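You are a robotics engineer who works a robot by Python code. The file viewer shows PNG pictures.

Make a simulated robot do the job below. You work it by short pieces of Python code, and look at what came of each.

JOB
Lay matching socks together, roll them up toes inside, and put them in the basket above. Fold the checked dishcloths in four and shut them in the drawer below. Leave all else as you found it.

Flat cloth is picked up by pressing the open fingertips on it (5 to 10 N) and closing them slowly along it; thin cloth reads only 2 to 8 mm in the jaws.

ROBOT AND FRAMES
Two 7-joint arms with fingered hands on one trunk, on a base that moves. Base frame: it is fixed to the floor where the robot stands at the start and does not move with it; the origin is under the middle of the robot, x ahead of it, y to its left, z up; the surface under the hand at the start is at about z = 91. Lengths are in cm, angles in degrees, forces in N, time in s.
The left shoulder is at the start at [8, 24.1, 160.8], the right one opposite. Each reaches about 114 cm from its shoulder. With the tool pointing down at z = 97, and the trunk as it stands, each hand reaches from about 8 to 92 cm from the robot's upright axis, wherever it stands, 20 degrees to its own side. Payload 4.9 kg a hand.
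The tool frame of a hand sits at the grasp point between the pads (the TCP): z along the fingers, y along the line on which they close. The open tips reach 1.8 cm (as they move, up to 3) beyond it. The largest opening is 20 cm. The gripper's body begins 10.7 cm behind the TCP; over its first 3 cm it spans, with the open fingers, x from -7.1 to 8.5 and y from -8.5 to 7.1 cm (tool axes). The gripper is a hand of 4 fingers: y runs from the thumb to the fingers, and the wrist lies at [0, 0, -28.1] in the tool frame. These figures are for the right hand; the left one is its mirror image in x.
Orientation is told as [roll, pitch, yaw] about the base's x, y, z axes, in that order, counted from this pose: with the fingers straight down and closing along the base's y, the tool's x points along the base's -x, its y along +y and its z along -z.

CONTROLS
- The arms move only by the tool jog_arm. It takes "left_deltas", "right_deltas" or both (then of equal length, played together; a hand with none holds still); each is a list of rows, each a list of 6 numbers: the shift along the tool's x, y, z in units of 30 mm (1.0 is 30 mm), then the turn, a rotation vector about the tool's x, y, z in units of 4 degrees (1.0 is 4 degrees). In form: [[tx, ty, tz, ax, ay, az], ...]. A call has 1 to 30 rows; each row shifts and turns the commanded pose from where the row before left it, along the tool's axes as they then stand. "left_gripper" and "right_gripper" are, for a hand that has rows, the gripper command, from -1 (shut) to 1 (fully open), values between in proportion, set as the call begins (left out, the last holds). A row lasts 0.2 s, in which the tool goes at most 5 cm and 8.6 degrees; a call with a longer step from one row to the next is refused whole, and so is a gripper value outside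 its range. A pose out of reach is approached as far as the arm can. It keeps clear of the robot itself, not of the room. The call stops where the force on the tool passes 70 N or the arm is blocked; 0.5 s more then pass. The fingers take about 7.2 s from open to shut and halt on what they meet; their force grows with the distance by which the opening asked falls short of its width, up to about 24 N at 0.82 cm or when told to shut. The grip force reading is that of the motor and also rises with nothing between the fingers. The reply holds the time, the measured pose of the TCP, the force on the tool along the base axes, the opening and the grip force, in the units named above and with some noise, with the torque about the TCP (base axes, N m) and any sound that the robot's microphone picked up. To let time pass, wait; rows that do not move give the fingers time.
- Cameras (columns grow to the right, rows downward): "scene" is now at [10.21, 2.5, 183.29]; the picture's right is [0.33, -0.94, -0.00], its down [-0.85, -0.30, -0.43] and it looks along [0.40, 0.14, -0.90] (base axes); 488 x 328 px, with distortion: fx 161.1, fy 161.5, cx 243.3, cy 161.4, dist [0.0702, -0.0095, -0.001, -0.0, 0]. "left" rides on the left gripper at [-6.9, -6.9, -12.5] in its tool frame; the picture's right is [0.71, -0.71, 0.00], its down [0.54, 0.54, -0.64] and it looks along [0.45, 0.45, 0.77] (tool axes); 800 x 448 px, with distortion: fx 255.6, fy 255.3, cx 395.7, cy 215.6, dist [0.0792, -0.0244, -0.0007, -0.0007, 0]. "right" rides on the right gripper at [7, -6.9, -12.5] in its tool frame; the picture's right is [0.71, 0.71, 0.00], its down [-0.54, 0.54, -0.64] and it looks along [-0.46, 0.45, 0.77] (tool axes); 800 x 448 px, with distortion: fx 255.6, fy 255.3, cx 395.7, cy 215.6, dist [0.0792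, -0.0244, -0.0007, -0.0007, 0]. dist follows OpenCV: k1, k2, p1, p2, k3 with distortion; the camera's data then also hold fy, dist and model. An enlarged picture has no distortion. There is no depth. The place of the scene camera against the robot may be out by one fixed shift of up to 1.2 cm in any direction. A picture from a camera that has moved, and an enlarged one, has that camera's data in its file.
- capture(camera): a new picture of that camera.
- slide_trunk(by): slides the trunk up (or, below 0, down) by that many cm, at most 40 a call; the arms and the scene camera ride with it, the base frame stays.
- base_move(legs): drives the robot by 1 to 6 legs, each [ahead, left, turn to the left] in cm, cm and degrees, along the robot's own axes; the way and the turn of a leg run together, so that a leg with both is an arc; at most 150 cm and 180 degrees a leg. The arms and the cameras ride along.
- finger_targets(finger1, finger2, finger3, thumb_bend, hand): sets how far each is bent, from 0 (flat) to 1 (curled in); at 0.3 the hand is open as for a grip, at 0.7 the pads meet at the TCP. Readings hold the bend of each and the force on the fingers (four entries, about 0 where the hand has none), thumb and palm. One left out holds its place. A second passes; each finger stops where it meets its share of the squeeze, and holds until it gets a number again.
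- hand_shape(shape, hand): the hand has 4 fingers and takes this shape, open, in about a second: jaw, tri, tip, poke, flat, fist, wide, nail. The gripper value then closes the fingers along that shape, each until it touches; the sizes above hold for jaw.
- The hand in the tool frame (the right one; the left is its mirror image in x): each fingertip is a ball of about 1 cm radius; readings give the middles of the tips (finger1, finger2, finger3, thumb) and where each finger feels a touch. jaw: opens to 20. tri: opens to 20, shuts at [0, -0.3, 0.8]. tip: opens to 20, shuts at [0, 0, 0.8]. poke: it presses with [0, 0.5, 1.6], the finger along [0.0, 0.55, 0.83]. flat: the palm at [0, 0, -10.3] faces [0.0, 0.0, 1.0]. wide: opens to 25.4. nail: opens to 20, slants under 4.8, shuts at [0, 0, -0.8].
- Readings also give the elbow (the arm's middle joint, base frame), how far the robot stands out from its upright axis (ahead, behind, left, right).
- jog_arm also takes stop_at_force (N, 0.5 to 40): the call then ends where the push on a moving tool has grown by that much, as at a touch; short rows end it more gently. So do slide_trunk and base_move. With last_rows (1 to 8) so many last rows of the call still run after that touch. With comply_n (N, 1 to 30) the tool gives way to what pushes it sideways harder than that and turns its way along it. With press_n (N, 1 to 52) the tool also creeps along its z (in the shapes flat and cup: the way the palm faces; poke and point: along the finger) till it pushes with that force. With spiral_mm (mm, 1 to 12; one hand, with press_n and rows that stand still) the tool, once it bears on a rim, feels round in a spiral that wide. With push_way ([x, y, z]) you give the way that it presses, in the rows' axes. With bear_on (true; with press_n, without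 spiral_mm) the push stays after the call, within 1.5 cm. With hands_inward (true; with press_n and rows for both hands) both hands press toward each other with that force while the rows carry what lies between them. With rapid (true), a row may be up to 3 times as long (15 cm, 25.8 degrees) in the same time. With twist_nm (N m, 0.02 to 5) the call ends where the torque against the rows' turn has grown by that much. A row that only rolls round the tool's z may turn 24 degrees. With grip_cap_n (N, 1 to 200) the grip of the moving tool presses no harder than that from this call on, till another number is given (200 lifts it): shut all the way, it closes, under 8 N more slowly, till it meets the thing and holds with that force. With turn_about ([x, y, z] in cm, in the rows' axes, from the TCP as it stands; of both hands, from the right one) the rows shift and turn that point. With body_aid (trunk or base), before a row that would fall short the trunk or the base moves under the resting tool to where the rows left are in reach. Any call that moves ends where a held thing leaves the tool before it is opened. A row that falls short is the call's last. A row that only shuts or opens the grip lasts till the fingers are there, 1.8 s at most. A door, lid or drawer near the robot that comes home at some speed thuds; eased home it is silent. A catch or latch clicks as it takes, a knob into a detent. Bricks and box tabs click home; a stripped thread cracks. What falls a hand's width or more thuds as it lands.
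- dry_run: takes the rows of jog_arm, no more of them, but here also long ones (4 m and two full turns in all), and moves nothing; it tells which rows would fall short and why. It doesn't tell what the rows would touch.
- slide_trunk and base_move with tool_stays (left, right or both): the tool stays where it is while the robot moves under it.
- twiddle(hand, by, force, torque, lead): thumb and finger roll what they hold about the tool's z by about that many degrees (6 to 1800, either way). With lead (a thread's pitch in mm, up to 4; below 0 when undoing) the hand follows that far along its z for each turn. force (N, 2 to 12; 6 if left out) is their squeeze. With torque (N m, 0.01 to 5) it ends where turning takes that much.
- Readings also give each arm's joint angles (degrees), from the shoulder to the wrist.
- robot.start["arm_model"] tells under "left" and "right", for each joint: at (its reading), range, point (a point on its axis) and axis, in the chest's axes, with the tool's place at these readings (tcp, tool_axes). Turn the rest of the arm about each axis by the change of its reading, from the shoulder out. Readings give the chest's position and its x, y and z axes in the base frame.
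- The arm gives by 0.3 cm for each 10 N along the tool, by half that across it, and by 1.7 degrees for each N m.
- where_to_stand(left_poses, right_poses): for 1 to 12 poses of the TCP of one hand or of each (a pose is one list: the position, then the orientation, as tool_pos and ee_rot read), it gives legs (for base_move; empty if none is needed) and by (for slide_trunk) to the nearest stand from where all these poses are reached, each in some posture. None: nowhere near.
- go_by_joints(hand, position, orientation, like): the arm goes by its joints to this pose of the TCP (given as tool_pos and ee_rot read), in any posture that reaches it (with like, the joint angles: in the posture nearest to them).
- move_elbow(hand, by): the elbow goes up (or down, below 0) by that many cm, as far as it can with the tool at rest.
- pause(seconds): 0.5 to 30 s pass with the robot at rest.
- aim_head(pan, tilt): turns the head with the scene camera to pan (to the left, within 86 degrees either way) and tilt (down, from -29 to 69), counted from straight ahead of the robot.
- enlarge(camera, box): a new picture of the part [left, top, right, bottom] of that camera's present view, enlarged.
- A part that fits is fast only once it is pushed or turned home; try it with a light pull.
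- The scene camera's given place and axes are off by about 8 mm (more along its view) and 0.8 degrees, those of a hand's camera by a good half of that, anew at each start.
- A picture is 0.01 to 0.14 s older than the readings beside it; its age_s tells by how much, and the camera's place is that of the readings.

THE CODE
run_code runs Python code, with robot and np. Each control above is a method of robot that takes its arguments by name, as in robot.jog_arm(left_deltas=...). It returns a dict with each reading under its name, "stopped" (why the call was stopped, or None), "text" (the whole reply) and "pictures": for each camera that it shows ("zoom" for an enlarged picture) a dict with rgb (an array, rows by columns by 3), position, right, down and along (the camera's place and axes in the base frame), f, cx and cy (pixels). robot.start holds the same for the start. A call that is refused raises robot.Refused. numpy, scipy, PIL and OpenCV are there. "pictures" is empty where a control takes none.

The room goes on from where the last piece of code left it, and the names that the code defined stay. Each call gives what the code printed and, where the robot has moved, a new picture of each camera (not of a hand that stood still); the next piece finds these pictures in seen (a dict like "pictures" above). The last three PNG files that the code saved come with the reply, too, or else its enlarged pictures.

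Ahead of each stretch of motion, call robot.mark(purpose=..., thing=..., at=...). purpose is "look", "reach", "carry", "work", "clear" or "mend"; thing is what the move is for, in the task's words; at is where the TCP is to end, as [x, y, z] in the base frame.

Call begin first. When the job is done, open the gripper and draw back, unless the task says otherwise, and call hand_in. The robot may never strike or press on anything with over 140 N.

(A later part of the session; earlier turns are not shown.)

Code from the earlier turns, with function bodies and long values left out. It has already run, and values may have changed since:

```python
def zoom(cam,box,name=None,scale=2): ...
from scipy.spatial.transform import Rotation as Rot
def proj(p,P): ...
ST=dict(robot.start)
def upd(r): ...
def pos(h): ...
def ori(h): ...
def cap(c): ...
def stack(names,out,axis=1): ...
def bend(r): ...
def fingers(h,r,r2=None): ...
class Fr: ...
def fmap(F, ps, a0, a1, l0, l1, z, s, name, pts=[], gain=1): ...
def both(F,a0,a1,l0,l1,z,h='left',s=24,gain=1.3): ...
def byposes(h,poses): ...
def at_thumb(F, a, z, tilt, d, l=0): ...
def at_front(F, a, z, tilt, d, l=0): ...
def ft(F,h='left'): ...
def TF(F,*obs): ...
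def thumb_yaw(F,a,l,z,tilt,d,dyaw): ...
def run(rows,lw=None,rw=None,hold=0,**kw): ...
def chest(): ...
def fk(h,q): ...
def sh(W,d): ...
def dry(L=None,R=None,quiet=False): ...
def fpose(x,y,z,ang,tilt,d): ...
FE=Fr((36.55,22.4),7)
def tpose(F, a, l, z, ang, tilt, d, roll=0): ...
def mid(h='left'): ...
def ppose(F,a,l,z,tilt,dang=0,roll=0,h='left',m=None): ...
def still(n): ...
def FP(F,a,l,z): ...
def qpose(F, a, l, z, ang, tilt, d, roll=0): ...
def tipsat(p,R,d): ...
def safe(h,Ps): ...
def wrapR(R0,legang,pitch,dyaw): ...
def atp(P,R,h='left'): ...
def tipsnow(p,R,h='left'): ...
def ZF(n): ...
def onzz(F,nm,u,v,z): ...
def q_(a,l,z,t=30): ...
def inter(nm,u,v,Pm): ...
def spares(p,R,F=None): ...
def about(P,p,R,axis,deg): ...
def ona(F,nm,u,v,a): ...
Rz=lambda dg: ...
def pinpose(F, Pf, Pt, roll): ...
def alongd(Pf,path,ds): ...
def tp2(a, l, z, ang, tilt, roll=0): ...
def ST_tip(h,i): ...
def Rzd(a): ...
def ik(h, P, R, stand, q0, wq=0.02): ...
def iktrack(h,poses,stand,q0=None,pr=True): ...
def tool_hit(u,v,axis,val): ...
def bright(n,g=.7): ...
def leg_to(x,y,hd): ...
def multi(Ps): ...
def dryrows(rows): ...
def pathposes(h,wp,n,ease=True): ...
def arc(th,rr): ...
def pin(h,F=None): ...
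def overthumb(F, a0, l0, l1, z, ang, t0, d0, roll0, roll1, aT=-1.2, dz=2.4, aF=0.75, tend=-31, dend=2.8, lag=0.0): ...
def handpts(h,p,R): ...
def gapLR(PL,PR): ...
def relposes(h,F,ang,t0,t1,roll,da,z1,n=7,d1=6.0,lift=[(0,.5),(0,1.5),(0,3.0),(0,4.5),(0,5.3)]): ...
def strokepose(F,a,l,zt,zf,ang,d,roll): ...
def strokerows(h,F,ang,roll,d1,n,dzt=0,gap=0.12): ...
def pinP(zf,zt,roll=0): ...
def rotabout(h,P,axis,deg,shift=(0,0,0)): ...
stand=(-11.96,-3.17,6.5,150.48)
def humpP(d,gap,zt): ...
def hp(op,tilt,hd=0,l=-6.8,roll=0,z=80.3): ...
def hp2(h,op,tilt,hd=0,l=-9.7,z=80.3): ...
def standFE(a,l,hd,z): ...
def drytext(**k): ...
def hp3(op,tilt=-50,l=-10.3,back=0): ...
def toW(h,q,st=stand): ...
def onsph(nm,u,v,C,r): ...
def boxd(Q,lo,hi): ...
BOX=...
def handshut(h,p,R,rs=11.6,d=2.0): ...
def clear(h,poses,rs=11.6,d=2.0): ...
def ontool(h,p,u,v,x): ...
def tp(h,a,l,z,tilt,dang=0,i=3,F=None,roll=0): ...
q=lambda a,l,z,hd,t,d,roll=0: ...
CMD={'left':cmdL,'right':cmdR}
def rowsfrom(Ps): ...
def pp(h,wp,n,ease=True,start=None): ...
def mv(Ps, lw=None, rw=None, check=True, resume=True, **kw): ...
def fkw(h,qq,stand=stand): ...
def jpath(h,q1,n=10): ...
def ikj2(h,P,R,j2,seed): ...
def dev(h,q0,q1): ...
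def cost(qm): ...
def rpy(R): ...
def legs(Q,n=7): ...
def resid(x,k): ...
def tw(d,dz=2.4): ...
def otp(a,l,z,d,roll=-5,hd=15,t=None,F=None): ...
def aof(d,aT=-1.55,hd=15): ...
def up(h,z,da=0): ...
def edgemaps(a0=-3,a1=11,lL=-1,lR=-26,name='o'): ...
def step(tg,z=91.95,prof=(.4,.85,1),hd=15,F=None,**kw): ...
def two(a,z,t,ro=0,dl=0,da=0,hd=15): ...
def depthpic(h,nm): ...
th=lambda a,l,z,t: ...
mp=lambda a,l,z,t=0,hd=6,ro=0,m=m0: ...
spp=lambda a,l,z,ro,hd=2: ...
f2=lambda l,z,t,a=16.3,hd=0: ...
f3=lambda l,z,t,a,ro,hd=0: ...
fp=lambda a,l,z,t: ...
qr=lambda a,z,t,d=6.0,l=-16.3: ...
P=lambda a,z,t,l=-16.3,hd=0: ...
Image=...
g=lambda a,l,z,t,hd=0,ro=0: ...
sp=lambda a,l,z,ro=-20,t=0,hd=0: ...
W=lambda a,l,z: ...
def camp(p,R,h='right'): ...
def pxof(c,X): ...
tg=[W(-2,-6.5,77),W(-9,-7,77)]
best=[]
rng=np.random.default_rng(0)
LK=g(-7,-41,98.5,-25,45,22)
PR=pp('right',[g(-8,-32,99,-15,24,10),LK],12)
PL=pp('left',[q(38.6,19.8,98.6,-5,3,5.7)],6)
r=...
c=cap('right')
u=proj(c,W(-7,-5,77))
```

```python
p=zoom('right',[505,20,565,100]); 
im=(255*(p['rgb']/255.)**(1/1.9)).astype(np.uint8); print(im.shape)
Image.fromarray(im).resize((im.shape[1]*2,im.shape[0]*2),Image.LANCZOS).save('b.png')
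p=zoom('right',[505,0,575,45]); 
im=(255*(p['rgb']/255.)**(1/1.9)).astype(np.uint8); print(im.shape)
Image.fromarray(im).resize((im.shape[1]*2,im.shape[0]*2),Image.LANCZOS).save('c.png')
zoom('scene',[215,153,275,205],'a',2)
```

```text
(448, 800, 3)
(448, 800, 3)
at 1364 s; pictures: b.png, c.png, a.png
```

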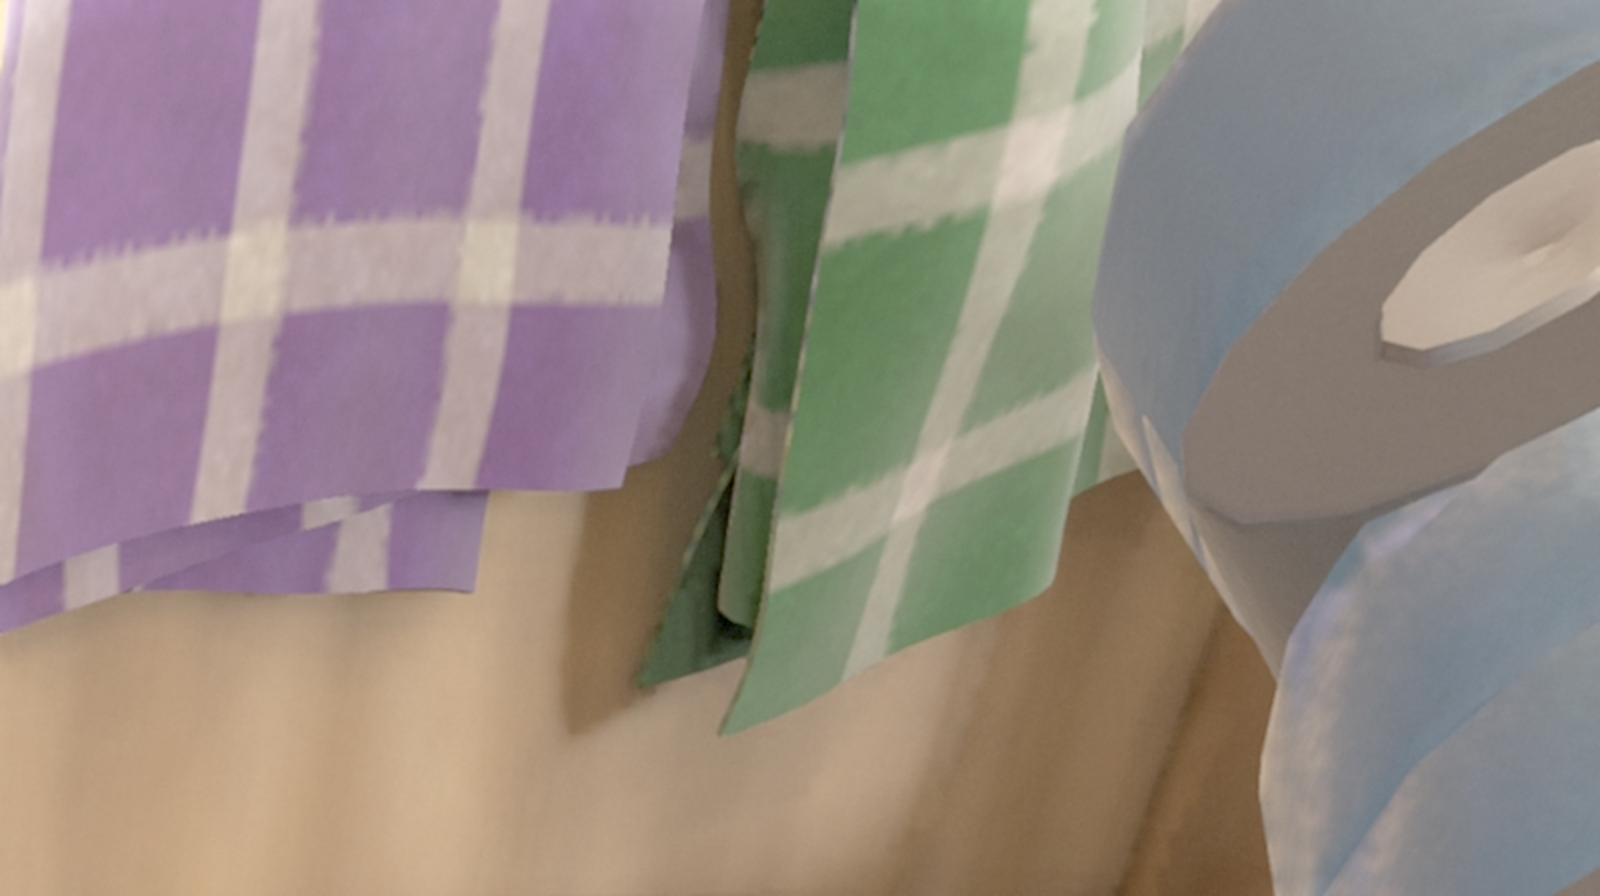

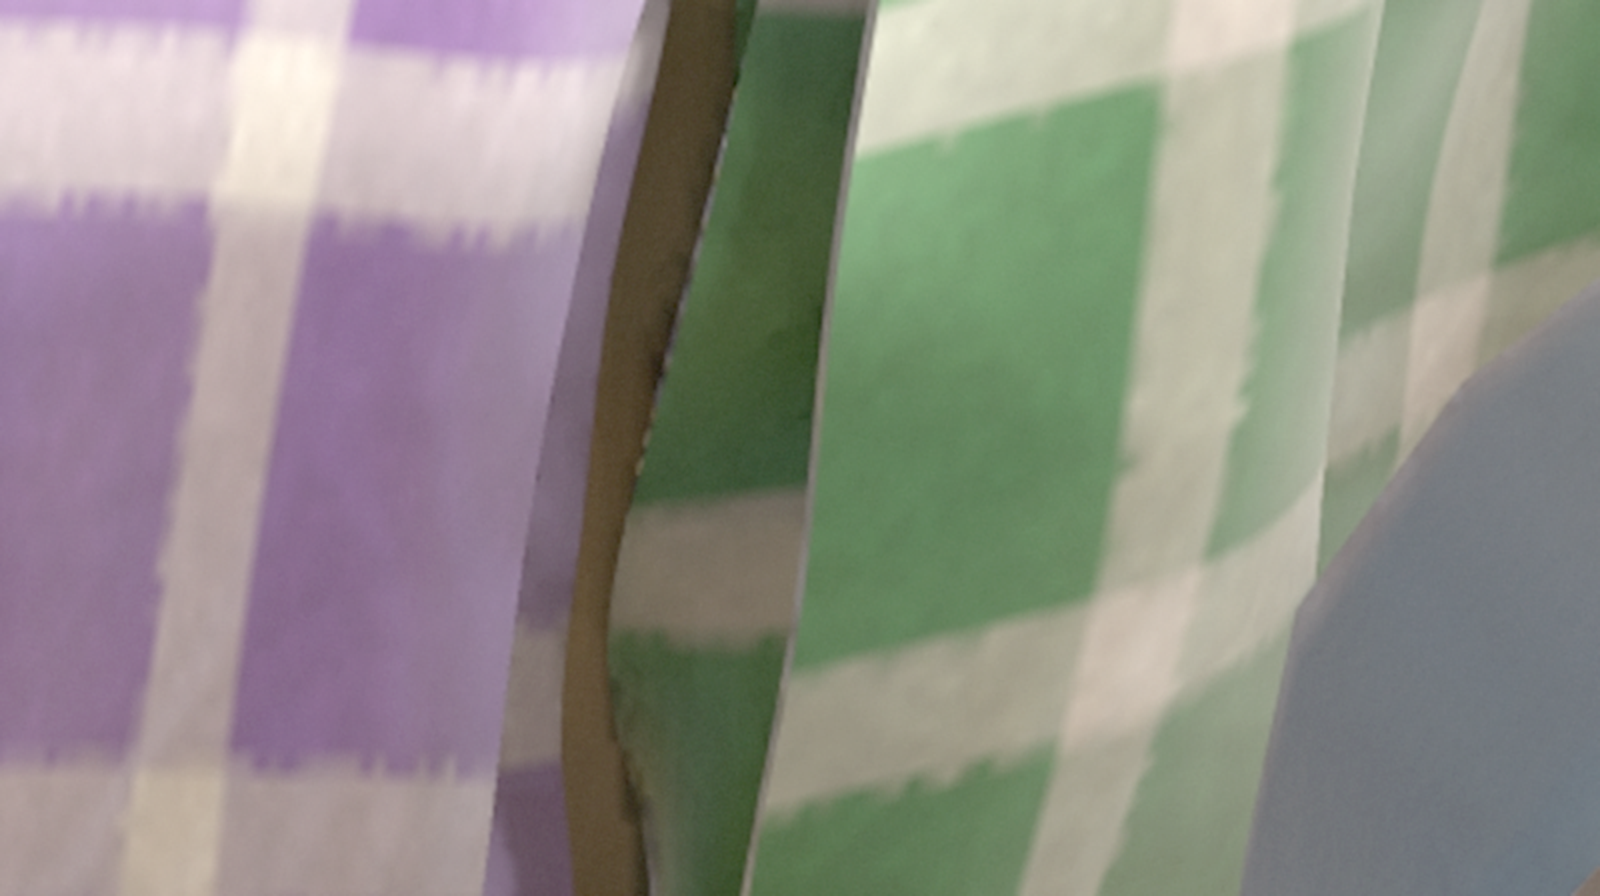

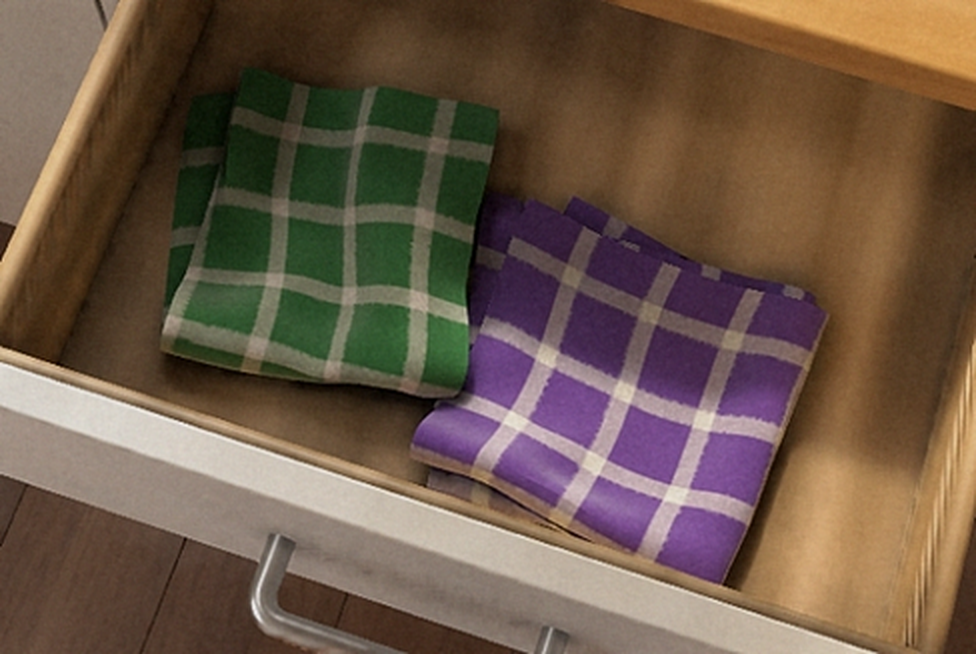

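```python
stand=(stand[0],stand[1],stand[2],145.5)
robot.mark(purpose='reach',thing='red checked dishcloth',at=[float(x) for x in q(38.7,19.8,92.1,-5,3.5,5.7)[0]])
r=mv({'left':[q(38.6,19.8,93.1,-5,3.3,5.7),q(38.7,19.8,92.55,-5,3.5,5.7),q(38.7,19.8,92.2,-5,3.5,5.7)]},stop_at_force=7)
print(ST['left_joint angles'],ST['left_wrist_force'],ST['left_finger forces'],ST['left_fingertips']); ft(FE,'left')
zoom('left',[290,80,560,290],'a',2)
```

```text
left rows 3 max step 0.7 cm 0.3 deg
every row is in reach
[26.1, 79.2, -112.8, 31.8, 104.3, -72.1, 0.8] [-0.8, -2.4, 4.5] [0.1, 0.0, 0.1, 0.0, 0.0, 0.0] [[-14.56, 0.04, -1.33], [0.0, 2.7, 0.74], [14.66, 0.1, -1.27], [0.02, -2.9, 0.82]]
front,rear: [array([38.68, 19.76, 92.32]), array([33.11, 20.25, 92.58])]
at 1365 s; pictures: scene, left, a.png
```

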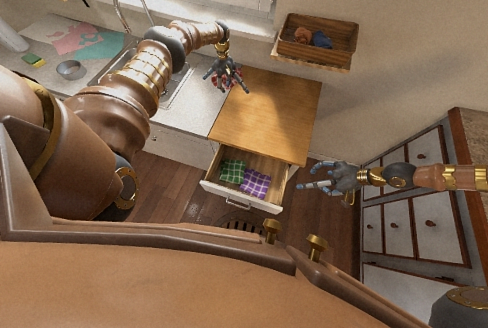

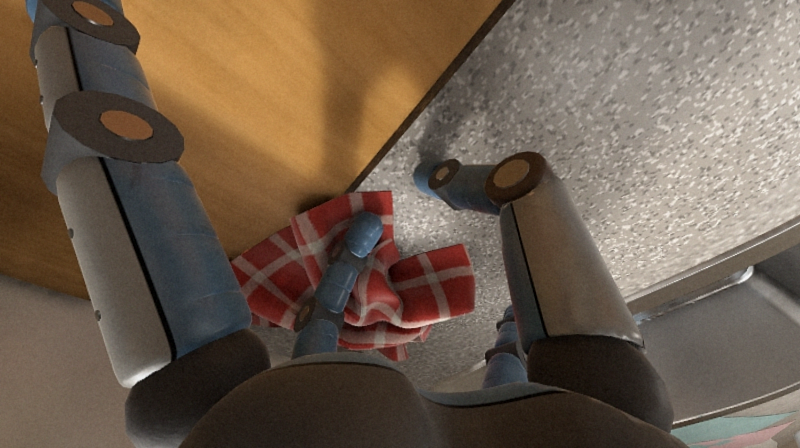

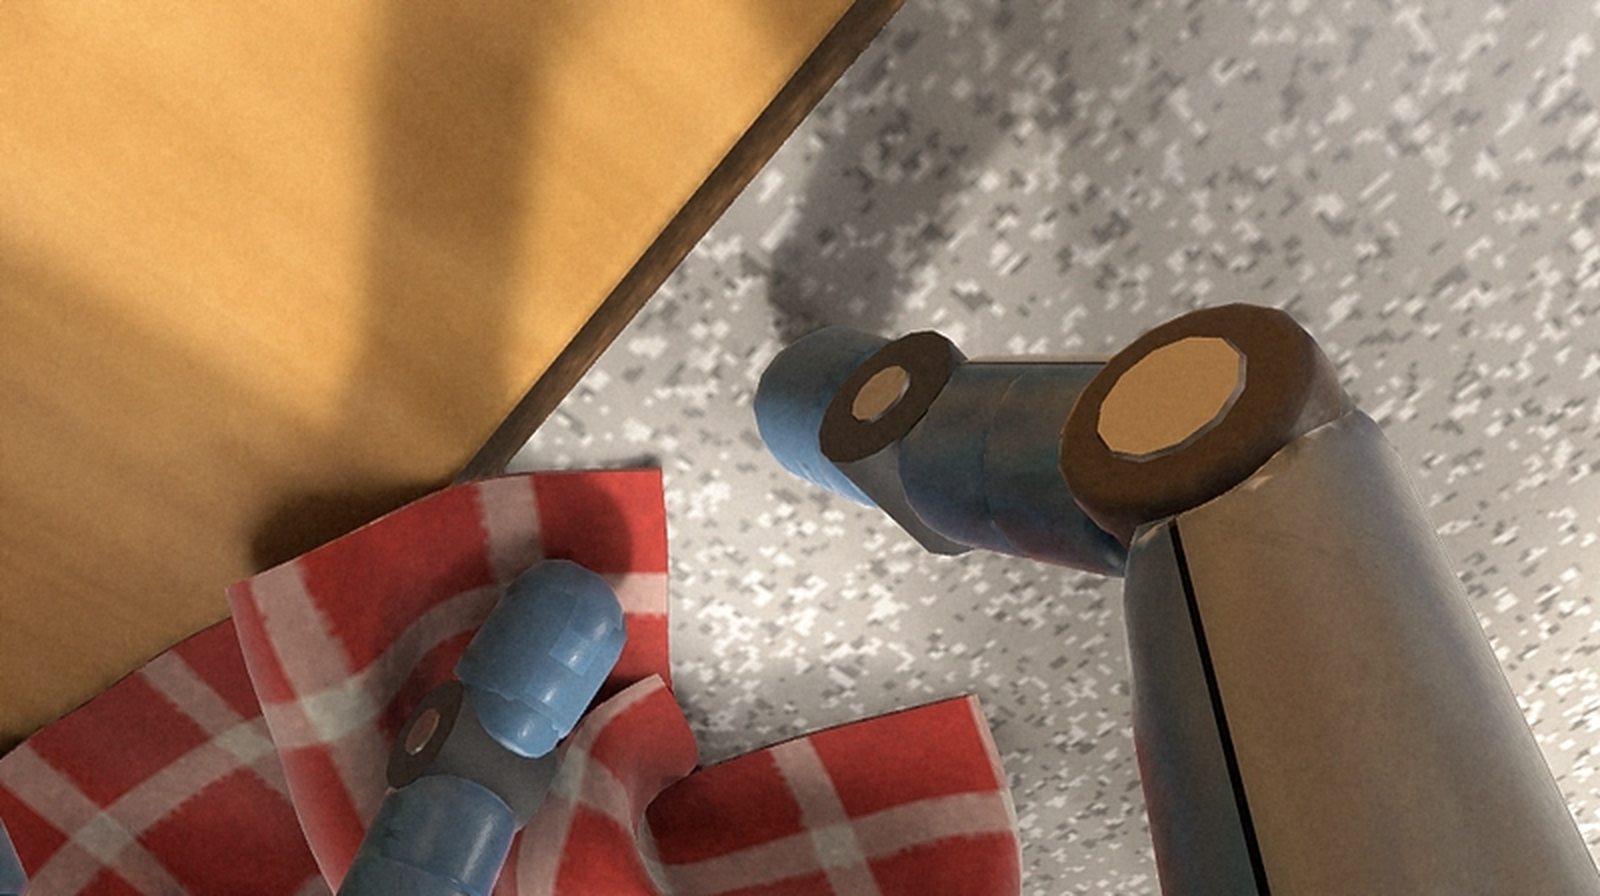

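```python
robot.mark(purpose='carry',thing='red checked dishcloth',at=[float(x) for x in q(12,-18,92.1,15,4,5.7)[0]])
PL=pp('left',[q(36.2,15.5,92.1,-4,4.5,5.7),q(31,6,92.1,0,4.5,5.7)],13)
r=mv({'left':PL})
print(ST['left_joint angles'],ST['left_wrist_force'],ST['left_finger forces'],ST['left_fingertips']); ft(FE,'left')
both(FE,22,60,-6,40,91.3,'left',17,1.3)
```

```text
left rows 13 max step 1.5 cm 0.6 deg
every row is in reach
[30.9, 85.2, -117.4, 66.2, 99.3, -66.6, 34.5] [0.2, -1.0, 5.8] [0.0, 0.0, 0.0, 0.0, 0.0, 0.1] [[-14.56, 0.04, -1.33], [0.0, 2.89, 0.85], [14.66, 0.1, -1.27], [0.02, -2.9, 0.82]]
front,rear: [array([31.11,  5.99, 92.26]), array([25.34,  5.99, 92.72])]
at 1368 s; pictures: scene, left, o.png
```

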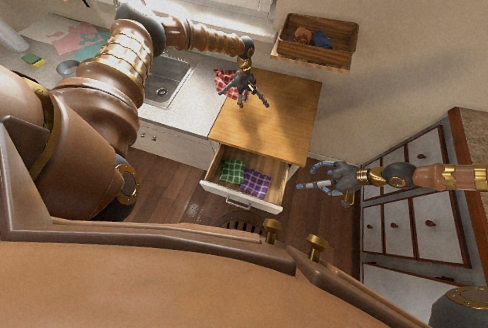

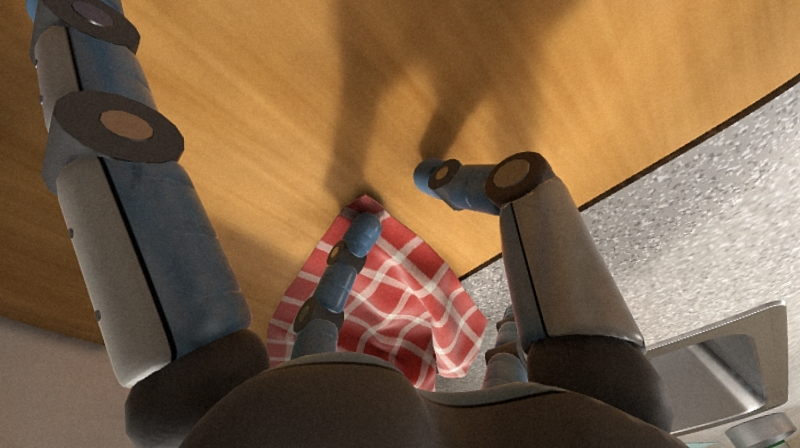

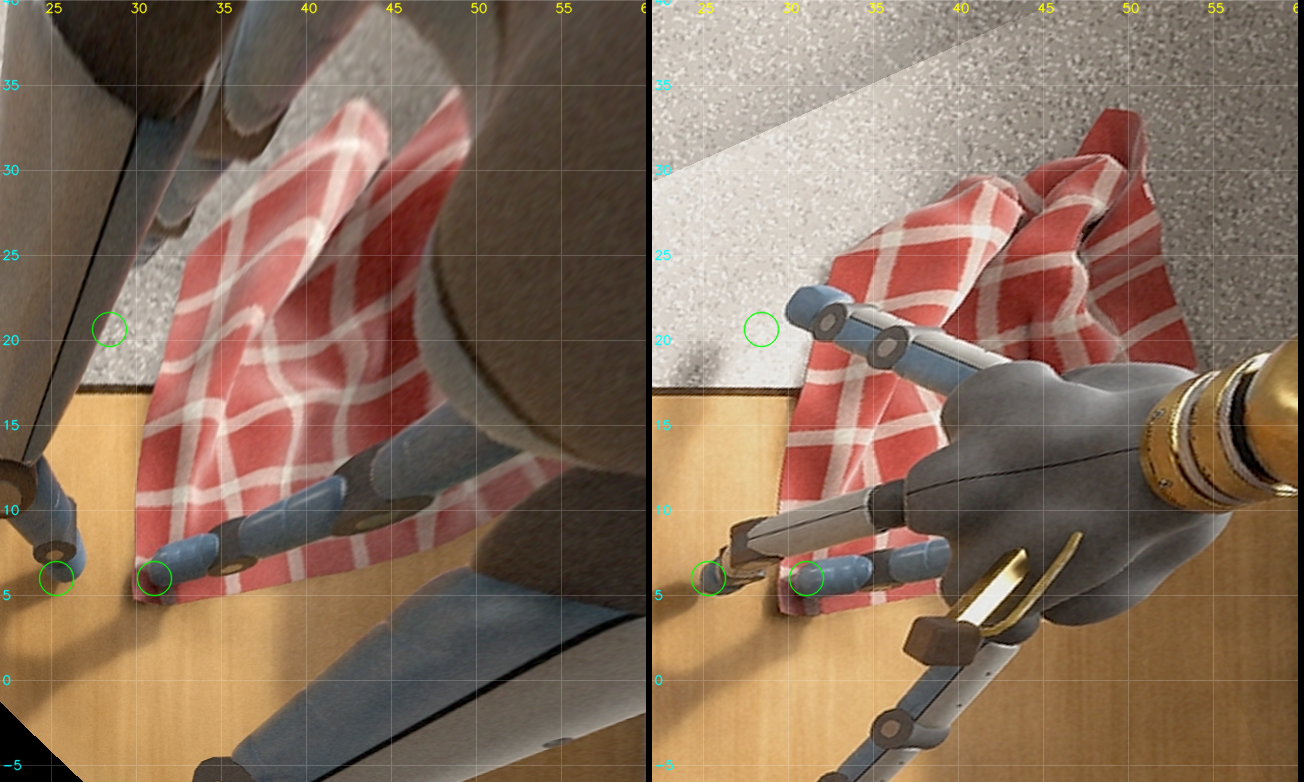

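```python
zoom('left',[310,160,420,240],'a',1)
PL=pp('left',[q(22,-6.5,92.03,7,4.5,5.7)],13)
r=mv({'left':PL})
print(ST['left_joint angles'],ST['left_wrist_force'],ST['left_finger forces'],ST['left_fingertips']); ft(FE,'left')
both(FE,14,56,-14,36,91.3,'left',16,1.3); zoom('left',[310,160,420,240],'b',1); stack(['a','b'],'c')
```

```text
left rows 13 max step 1.5 cm 0.7 deg
every row is in reach
[27.5, 88.1, -119.8, 85.1, 94.5, -62.0, 63.6] [-0.4, 0.9, 9.1] [0.0, 0.1, 0.1, 0.0, 0.0, 0.1] [[-14.56, 0.04, -1.33], [-0.03, 2.84, 0.8], [14.66, 0.1, -1.27], [0.02, -2.9, 0.82]]
front,rear: [array([22.13, -6.55, 92.28]), array([16.44, -7.2 , 92.66])]
at 1371 s; pictures: scene, left, o.png, c.png
```

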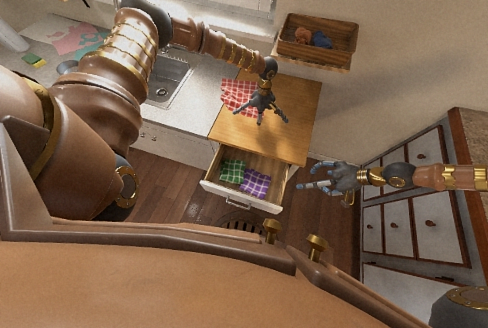

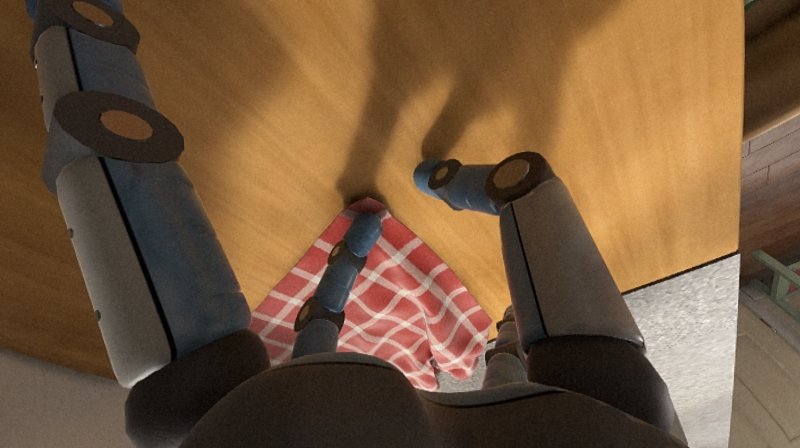

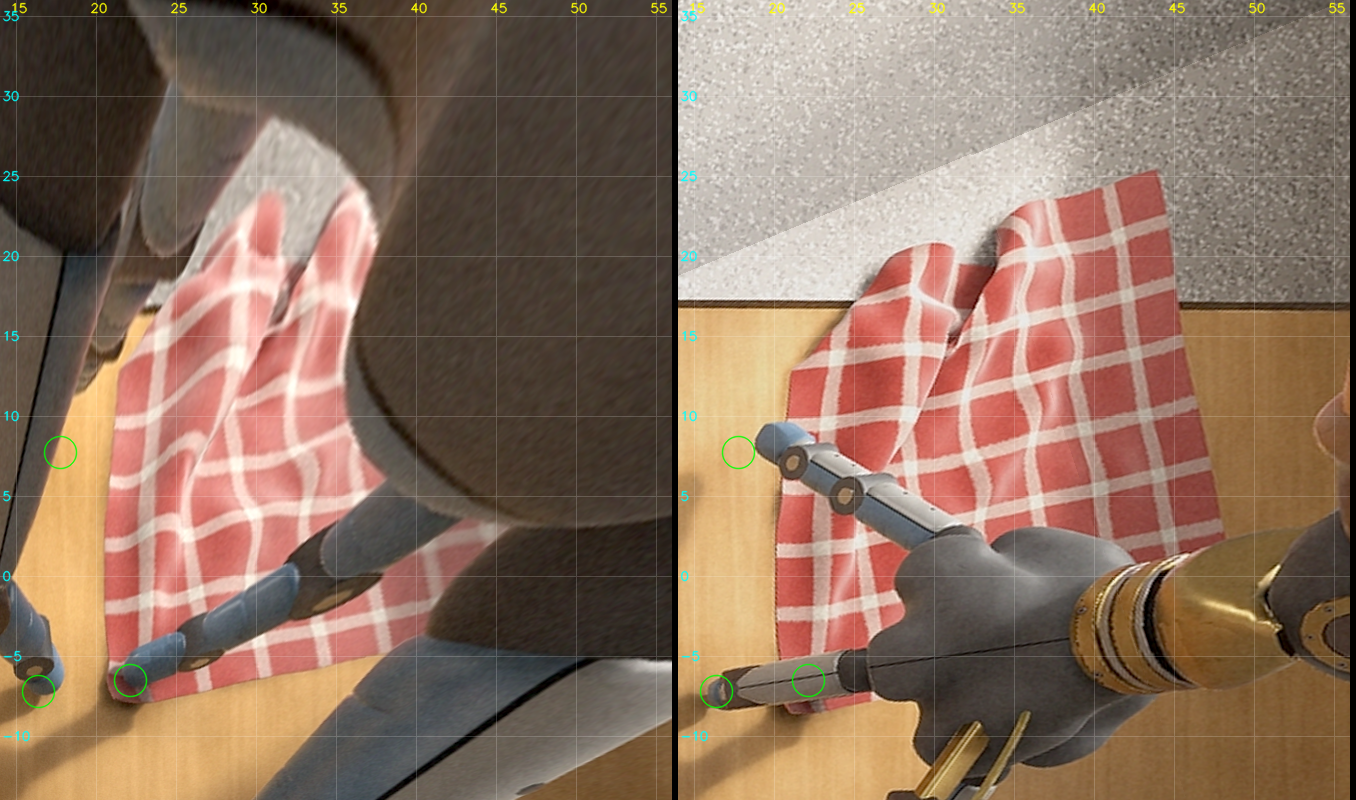

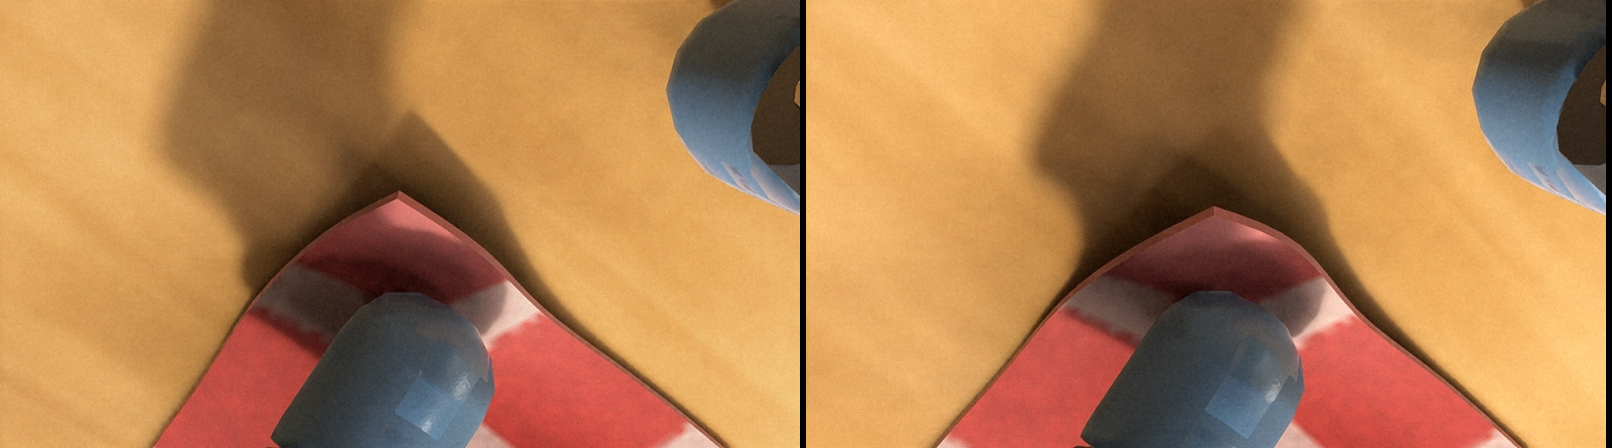

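```python
PL=pp('left',[q(17,-13.5,92.08,11,4.5,5.7),q(11.5,-18.5,92.08,15,4.5,5.7)],13)
r=mv({'left':PL})
print(ST['left_joint angles'],ST['left_wrist_force'],ST['left_finger forces'],ST['left_fingertips']); ft(FE,'left')
both(FE,2,46,-24,22,91.3,'left',17,1.3); zoom('scene',[215,80,285,135],'a',2)
```

```text
left rows 13 max step 1.6 cm 0.8 deg
every row is in reach
[19.4, 88.2, -120.4, 97.3, 88.1, -59.7, 93.4] [0.8, -0.1, 5.6] [0.0, 0.1, 0.0, 0.0, 0.1, 0.0] [[-14.56, 0.04, -1.33], [-0.1, 2.77, 0.81], [14.66, 0.1, -1.27], [0.02, -2.9, 0.82]]
front,rear: [array([ 11.56, -18.72,  92.25]), array([  6.07, -20.07,  92.65])]
at 1374 s; pictures: scene, left, o.png, a.png
```

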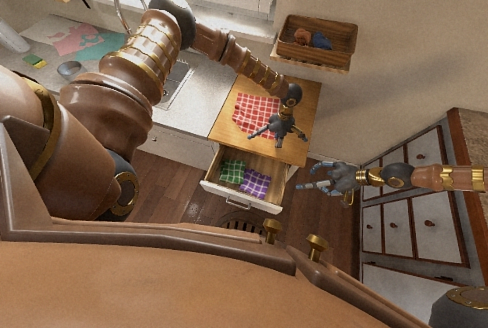

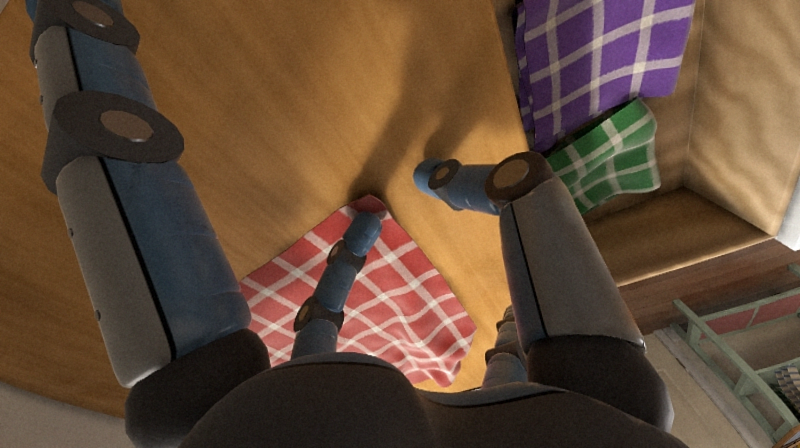

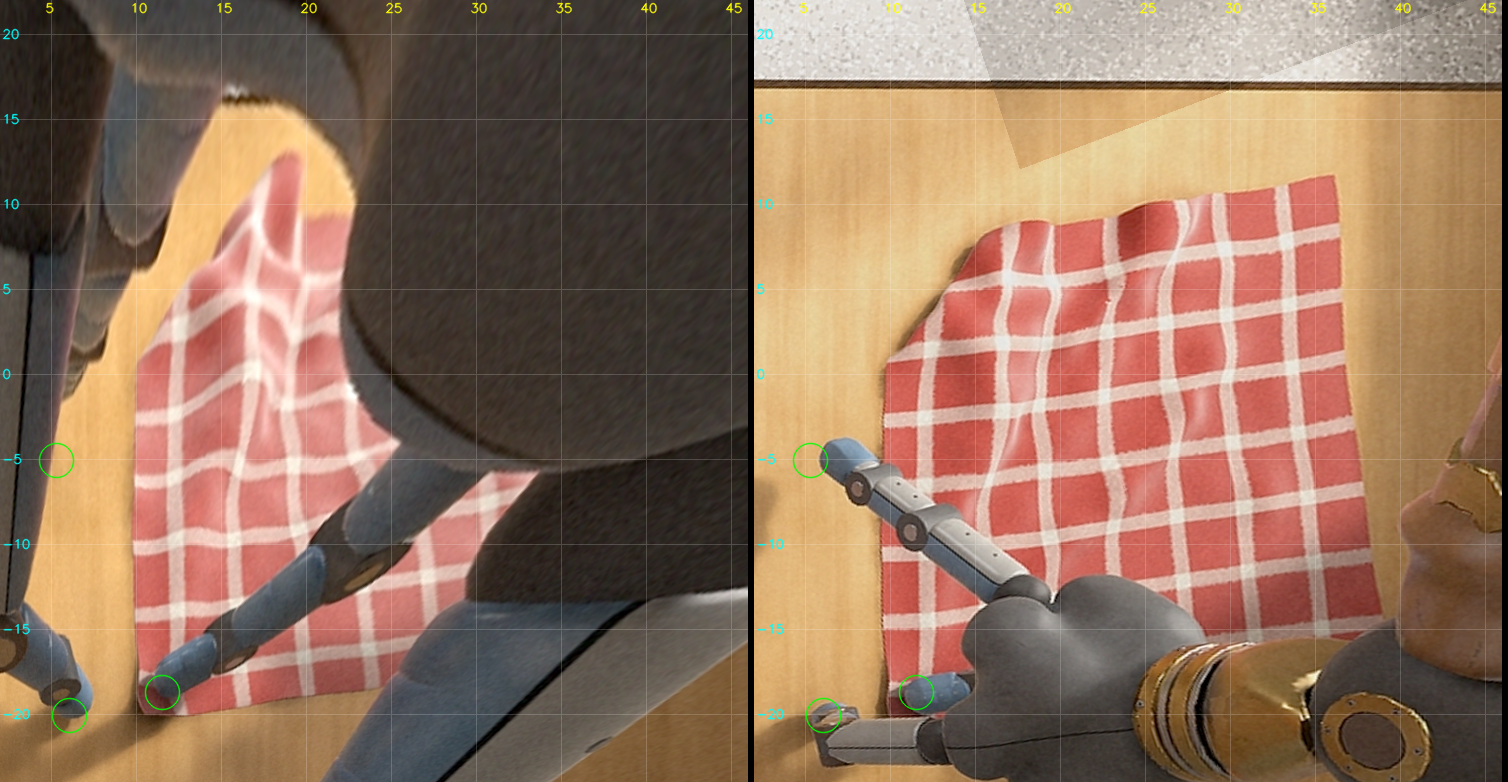

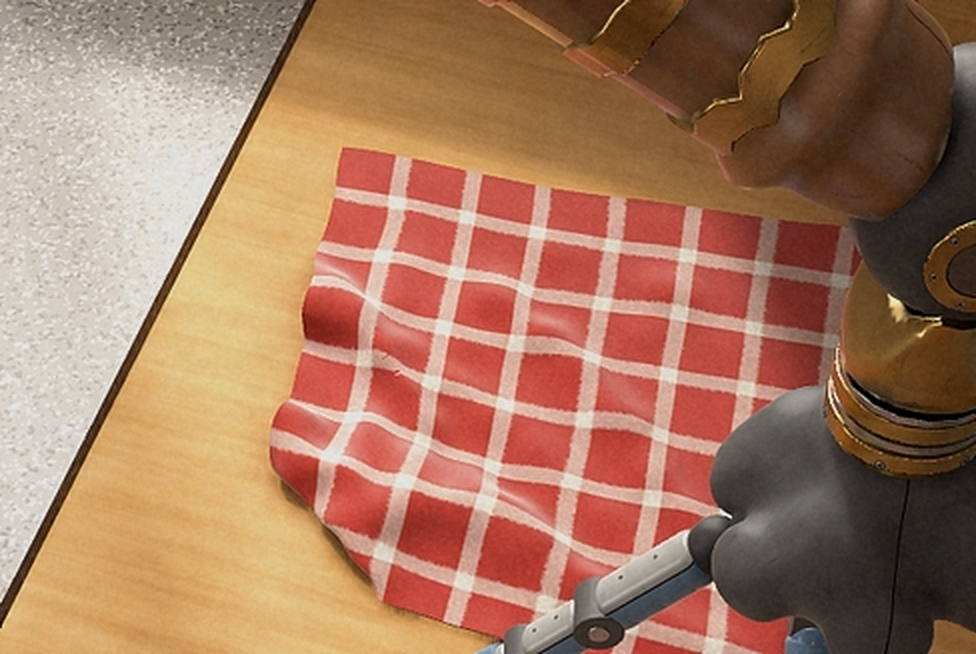

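```python
robot.mark(purpose='reach',thing='red checked dishcloth',at=[float(x) for x in tpose(FE,20.3,1.2,92.1,7+8,-16,5.7,0)[0]])
r=upd(robot.slide_trunk(by=5)); stand=(stand[0],stand[1],stand[2],ST['chest position'][2])
for h in CMD: CMD[h]=(pos(h),ori(h))
th=lambda a,l,z,hd=8,t=-16,ro=0: tpose(FE,a,l,z,7+hd,t,5.7,ro)
PL=pp('left',[th(16,-5,97.5,10,-9),th(20.2,1.0,94.6)],13)
r=mv({'left':PL})
print(ST['left_joint angles'],ST['left_wrist_force']); ft(FE,'left')
both(FE,2,46,-24,22,91.3,'left',17,1.3)
```

```text
left rows 13 max step 2.5 cm 2.3 deg
every row is in reach
[36.0, 89.0, -126.3, 95.7, 64.6, -50.2, 82.5] [-0.9, -1.1, 1.0]
front,rear: [array([25.71,  1.8 , 96.12]), array([20.21,  1.12, 94.48])]
at 1379 s; pictures: scene, right, left, o.png
```

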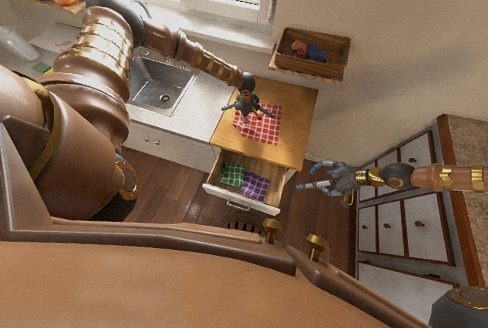

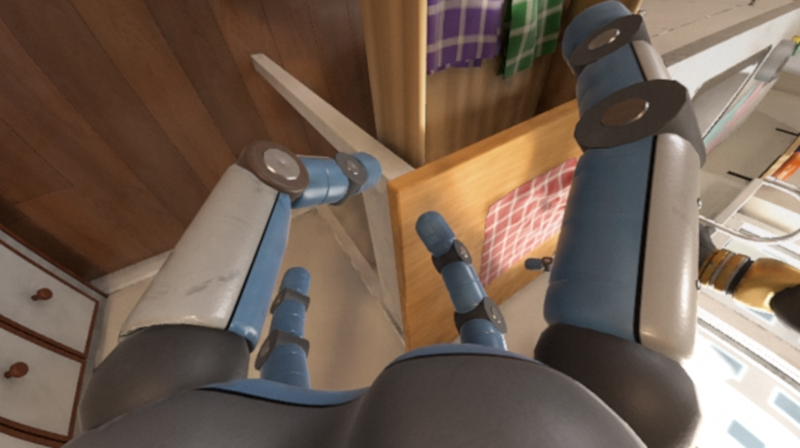

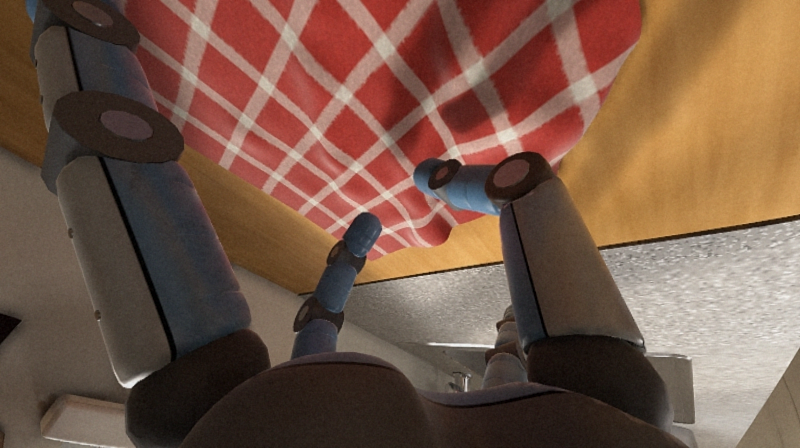

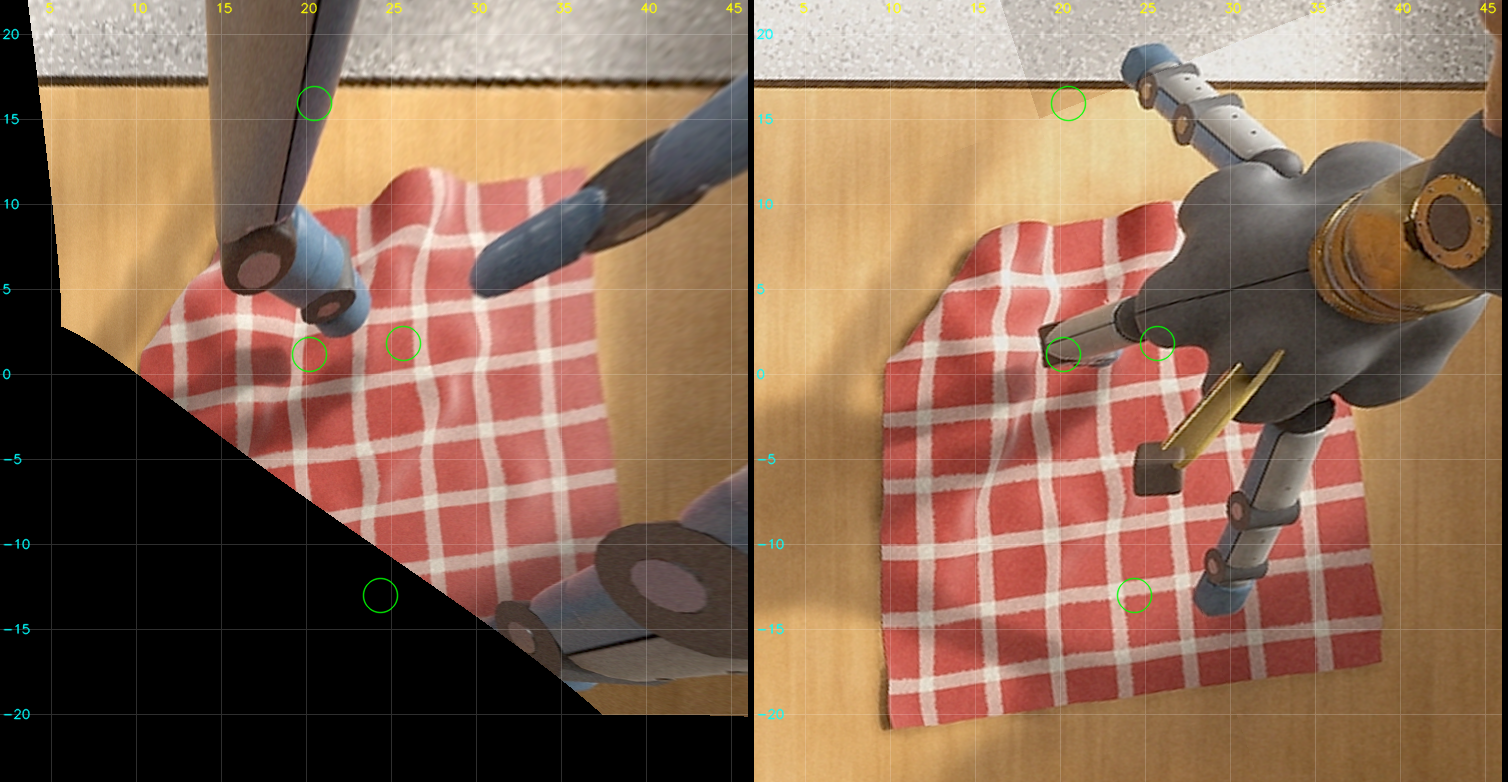

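```python
robot.mark(purpose='work',thing='red checked dishcloth',at=[float(x) for x in th(2,1.5,92.1)[0]])
PL=[th(20.3,1.1,93.6),th(20.3,1.1,92.6),th(20.2,1.1,92.15)]
PL+=pp('left',[th(10.5,1.6,92.1)],8,start=PL[-1])
r=mv({'left':PL})
print(ST['left_joint angles'],ST['left_wrist_force']); ft(FE,'left')
both(FE,-6,38,-24,22,91.3,'left',17,1.3)
```

```text
left rows 11 max step 1.5 cm 0.0 deg
every row is in reach
[41.6, 87.3, -129.9, 109.3, 51.3, -53.5, 95.2] [0.0, -3.1, 4.4]
front,rear: [array([16.  ,  2.37, 93.79]), array([10.68,  1.72, 92.18])]
at 1382 s; pictures: scene, left, o.png
```

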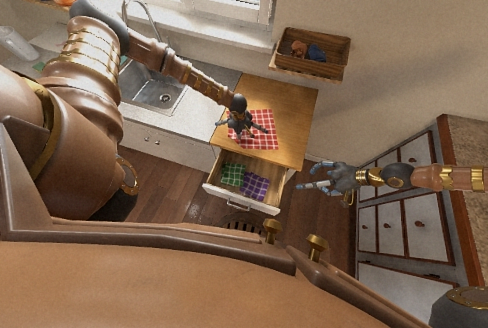

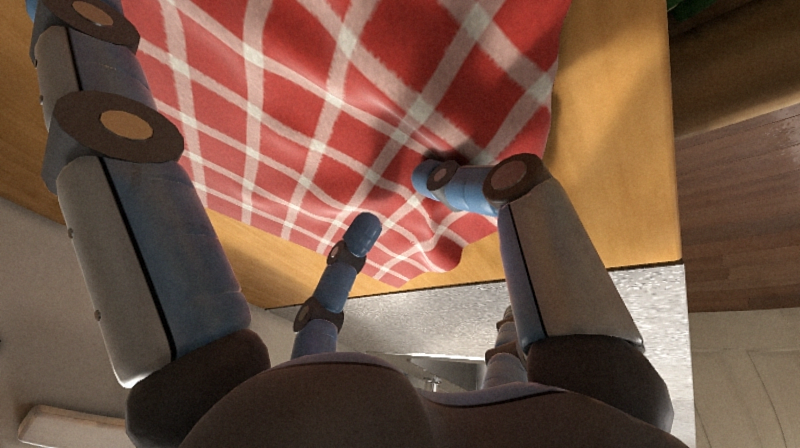

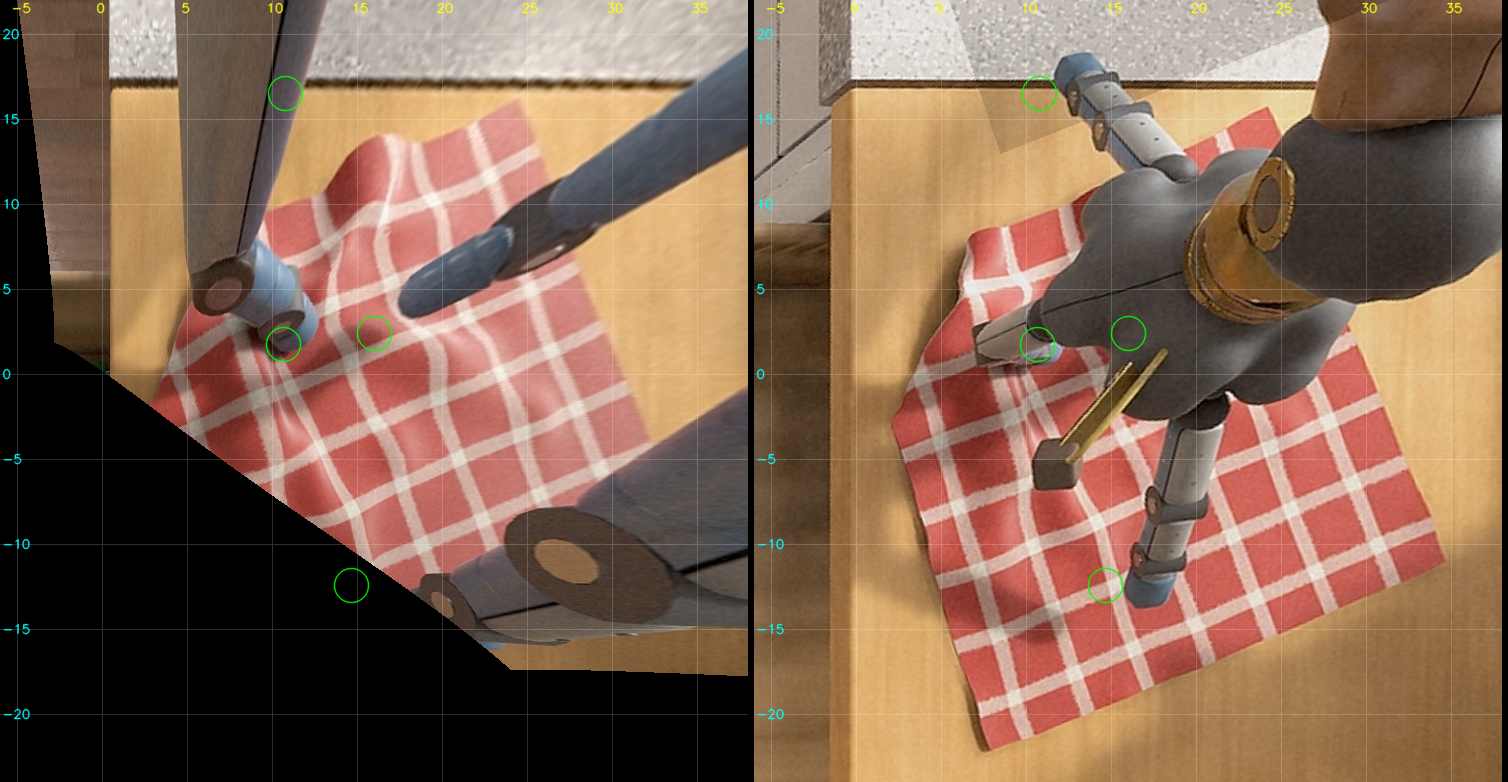

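```python
PL=pp('left',[th(1.7,4.0,92.1,8,-14)],9)
iktrack('left',PL[::4],stand)
r=mv({'left':PL})
print(ST['left_joint angles'],ST['left_wrist_force']); ft(FE,'left')
both(FE,-10,34,-24,22,91.3,'left',17,1.3); zoom('scene',[205,110,275,165],'a',2)
```

```text
[  49.   76. -121.  109.   48.  -64.   84.] 0.0 [ 21.  55. 138.]
[  58.   70. -119.  115.   43.  -72.   80.] 0.0 [ 15.  57. 134.]
[  65.   65. -120.  120.   40.  -76.   77.] 0.0 [ 10.  58. 131.]
left rows 9 max step 1.3 cm 0.3 deg
every row is in reach
[48.2, 87.6, -133.3, 120.5, 45.2, -56.5, 100.1] [1.9, -1.3, 4.3]
front,rear: [array([ 7.28,  4.81, 93.64]), array([ 1.74,  4.1 , 92.24])]
at 1384 s; pictures: scene, left, o.png, a.png
```

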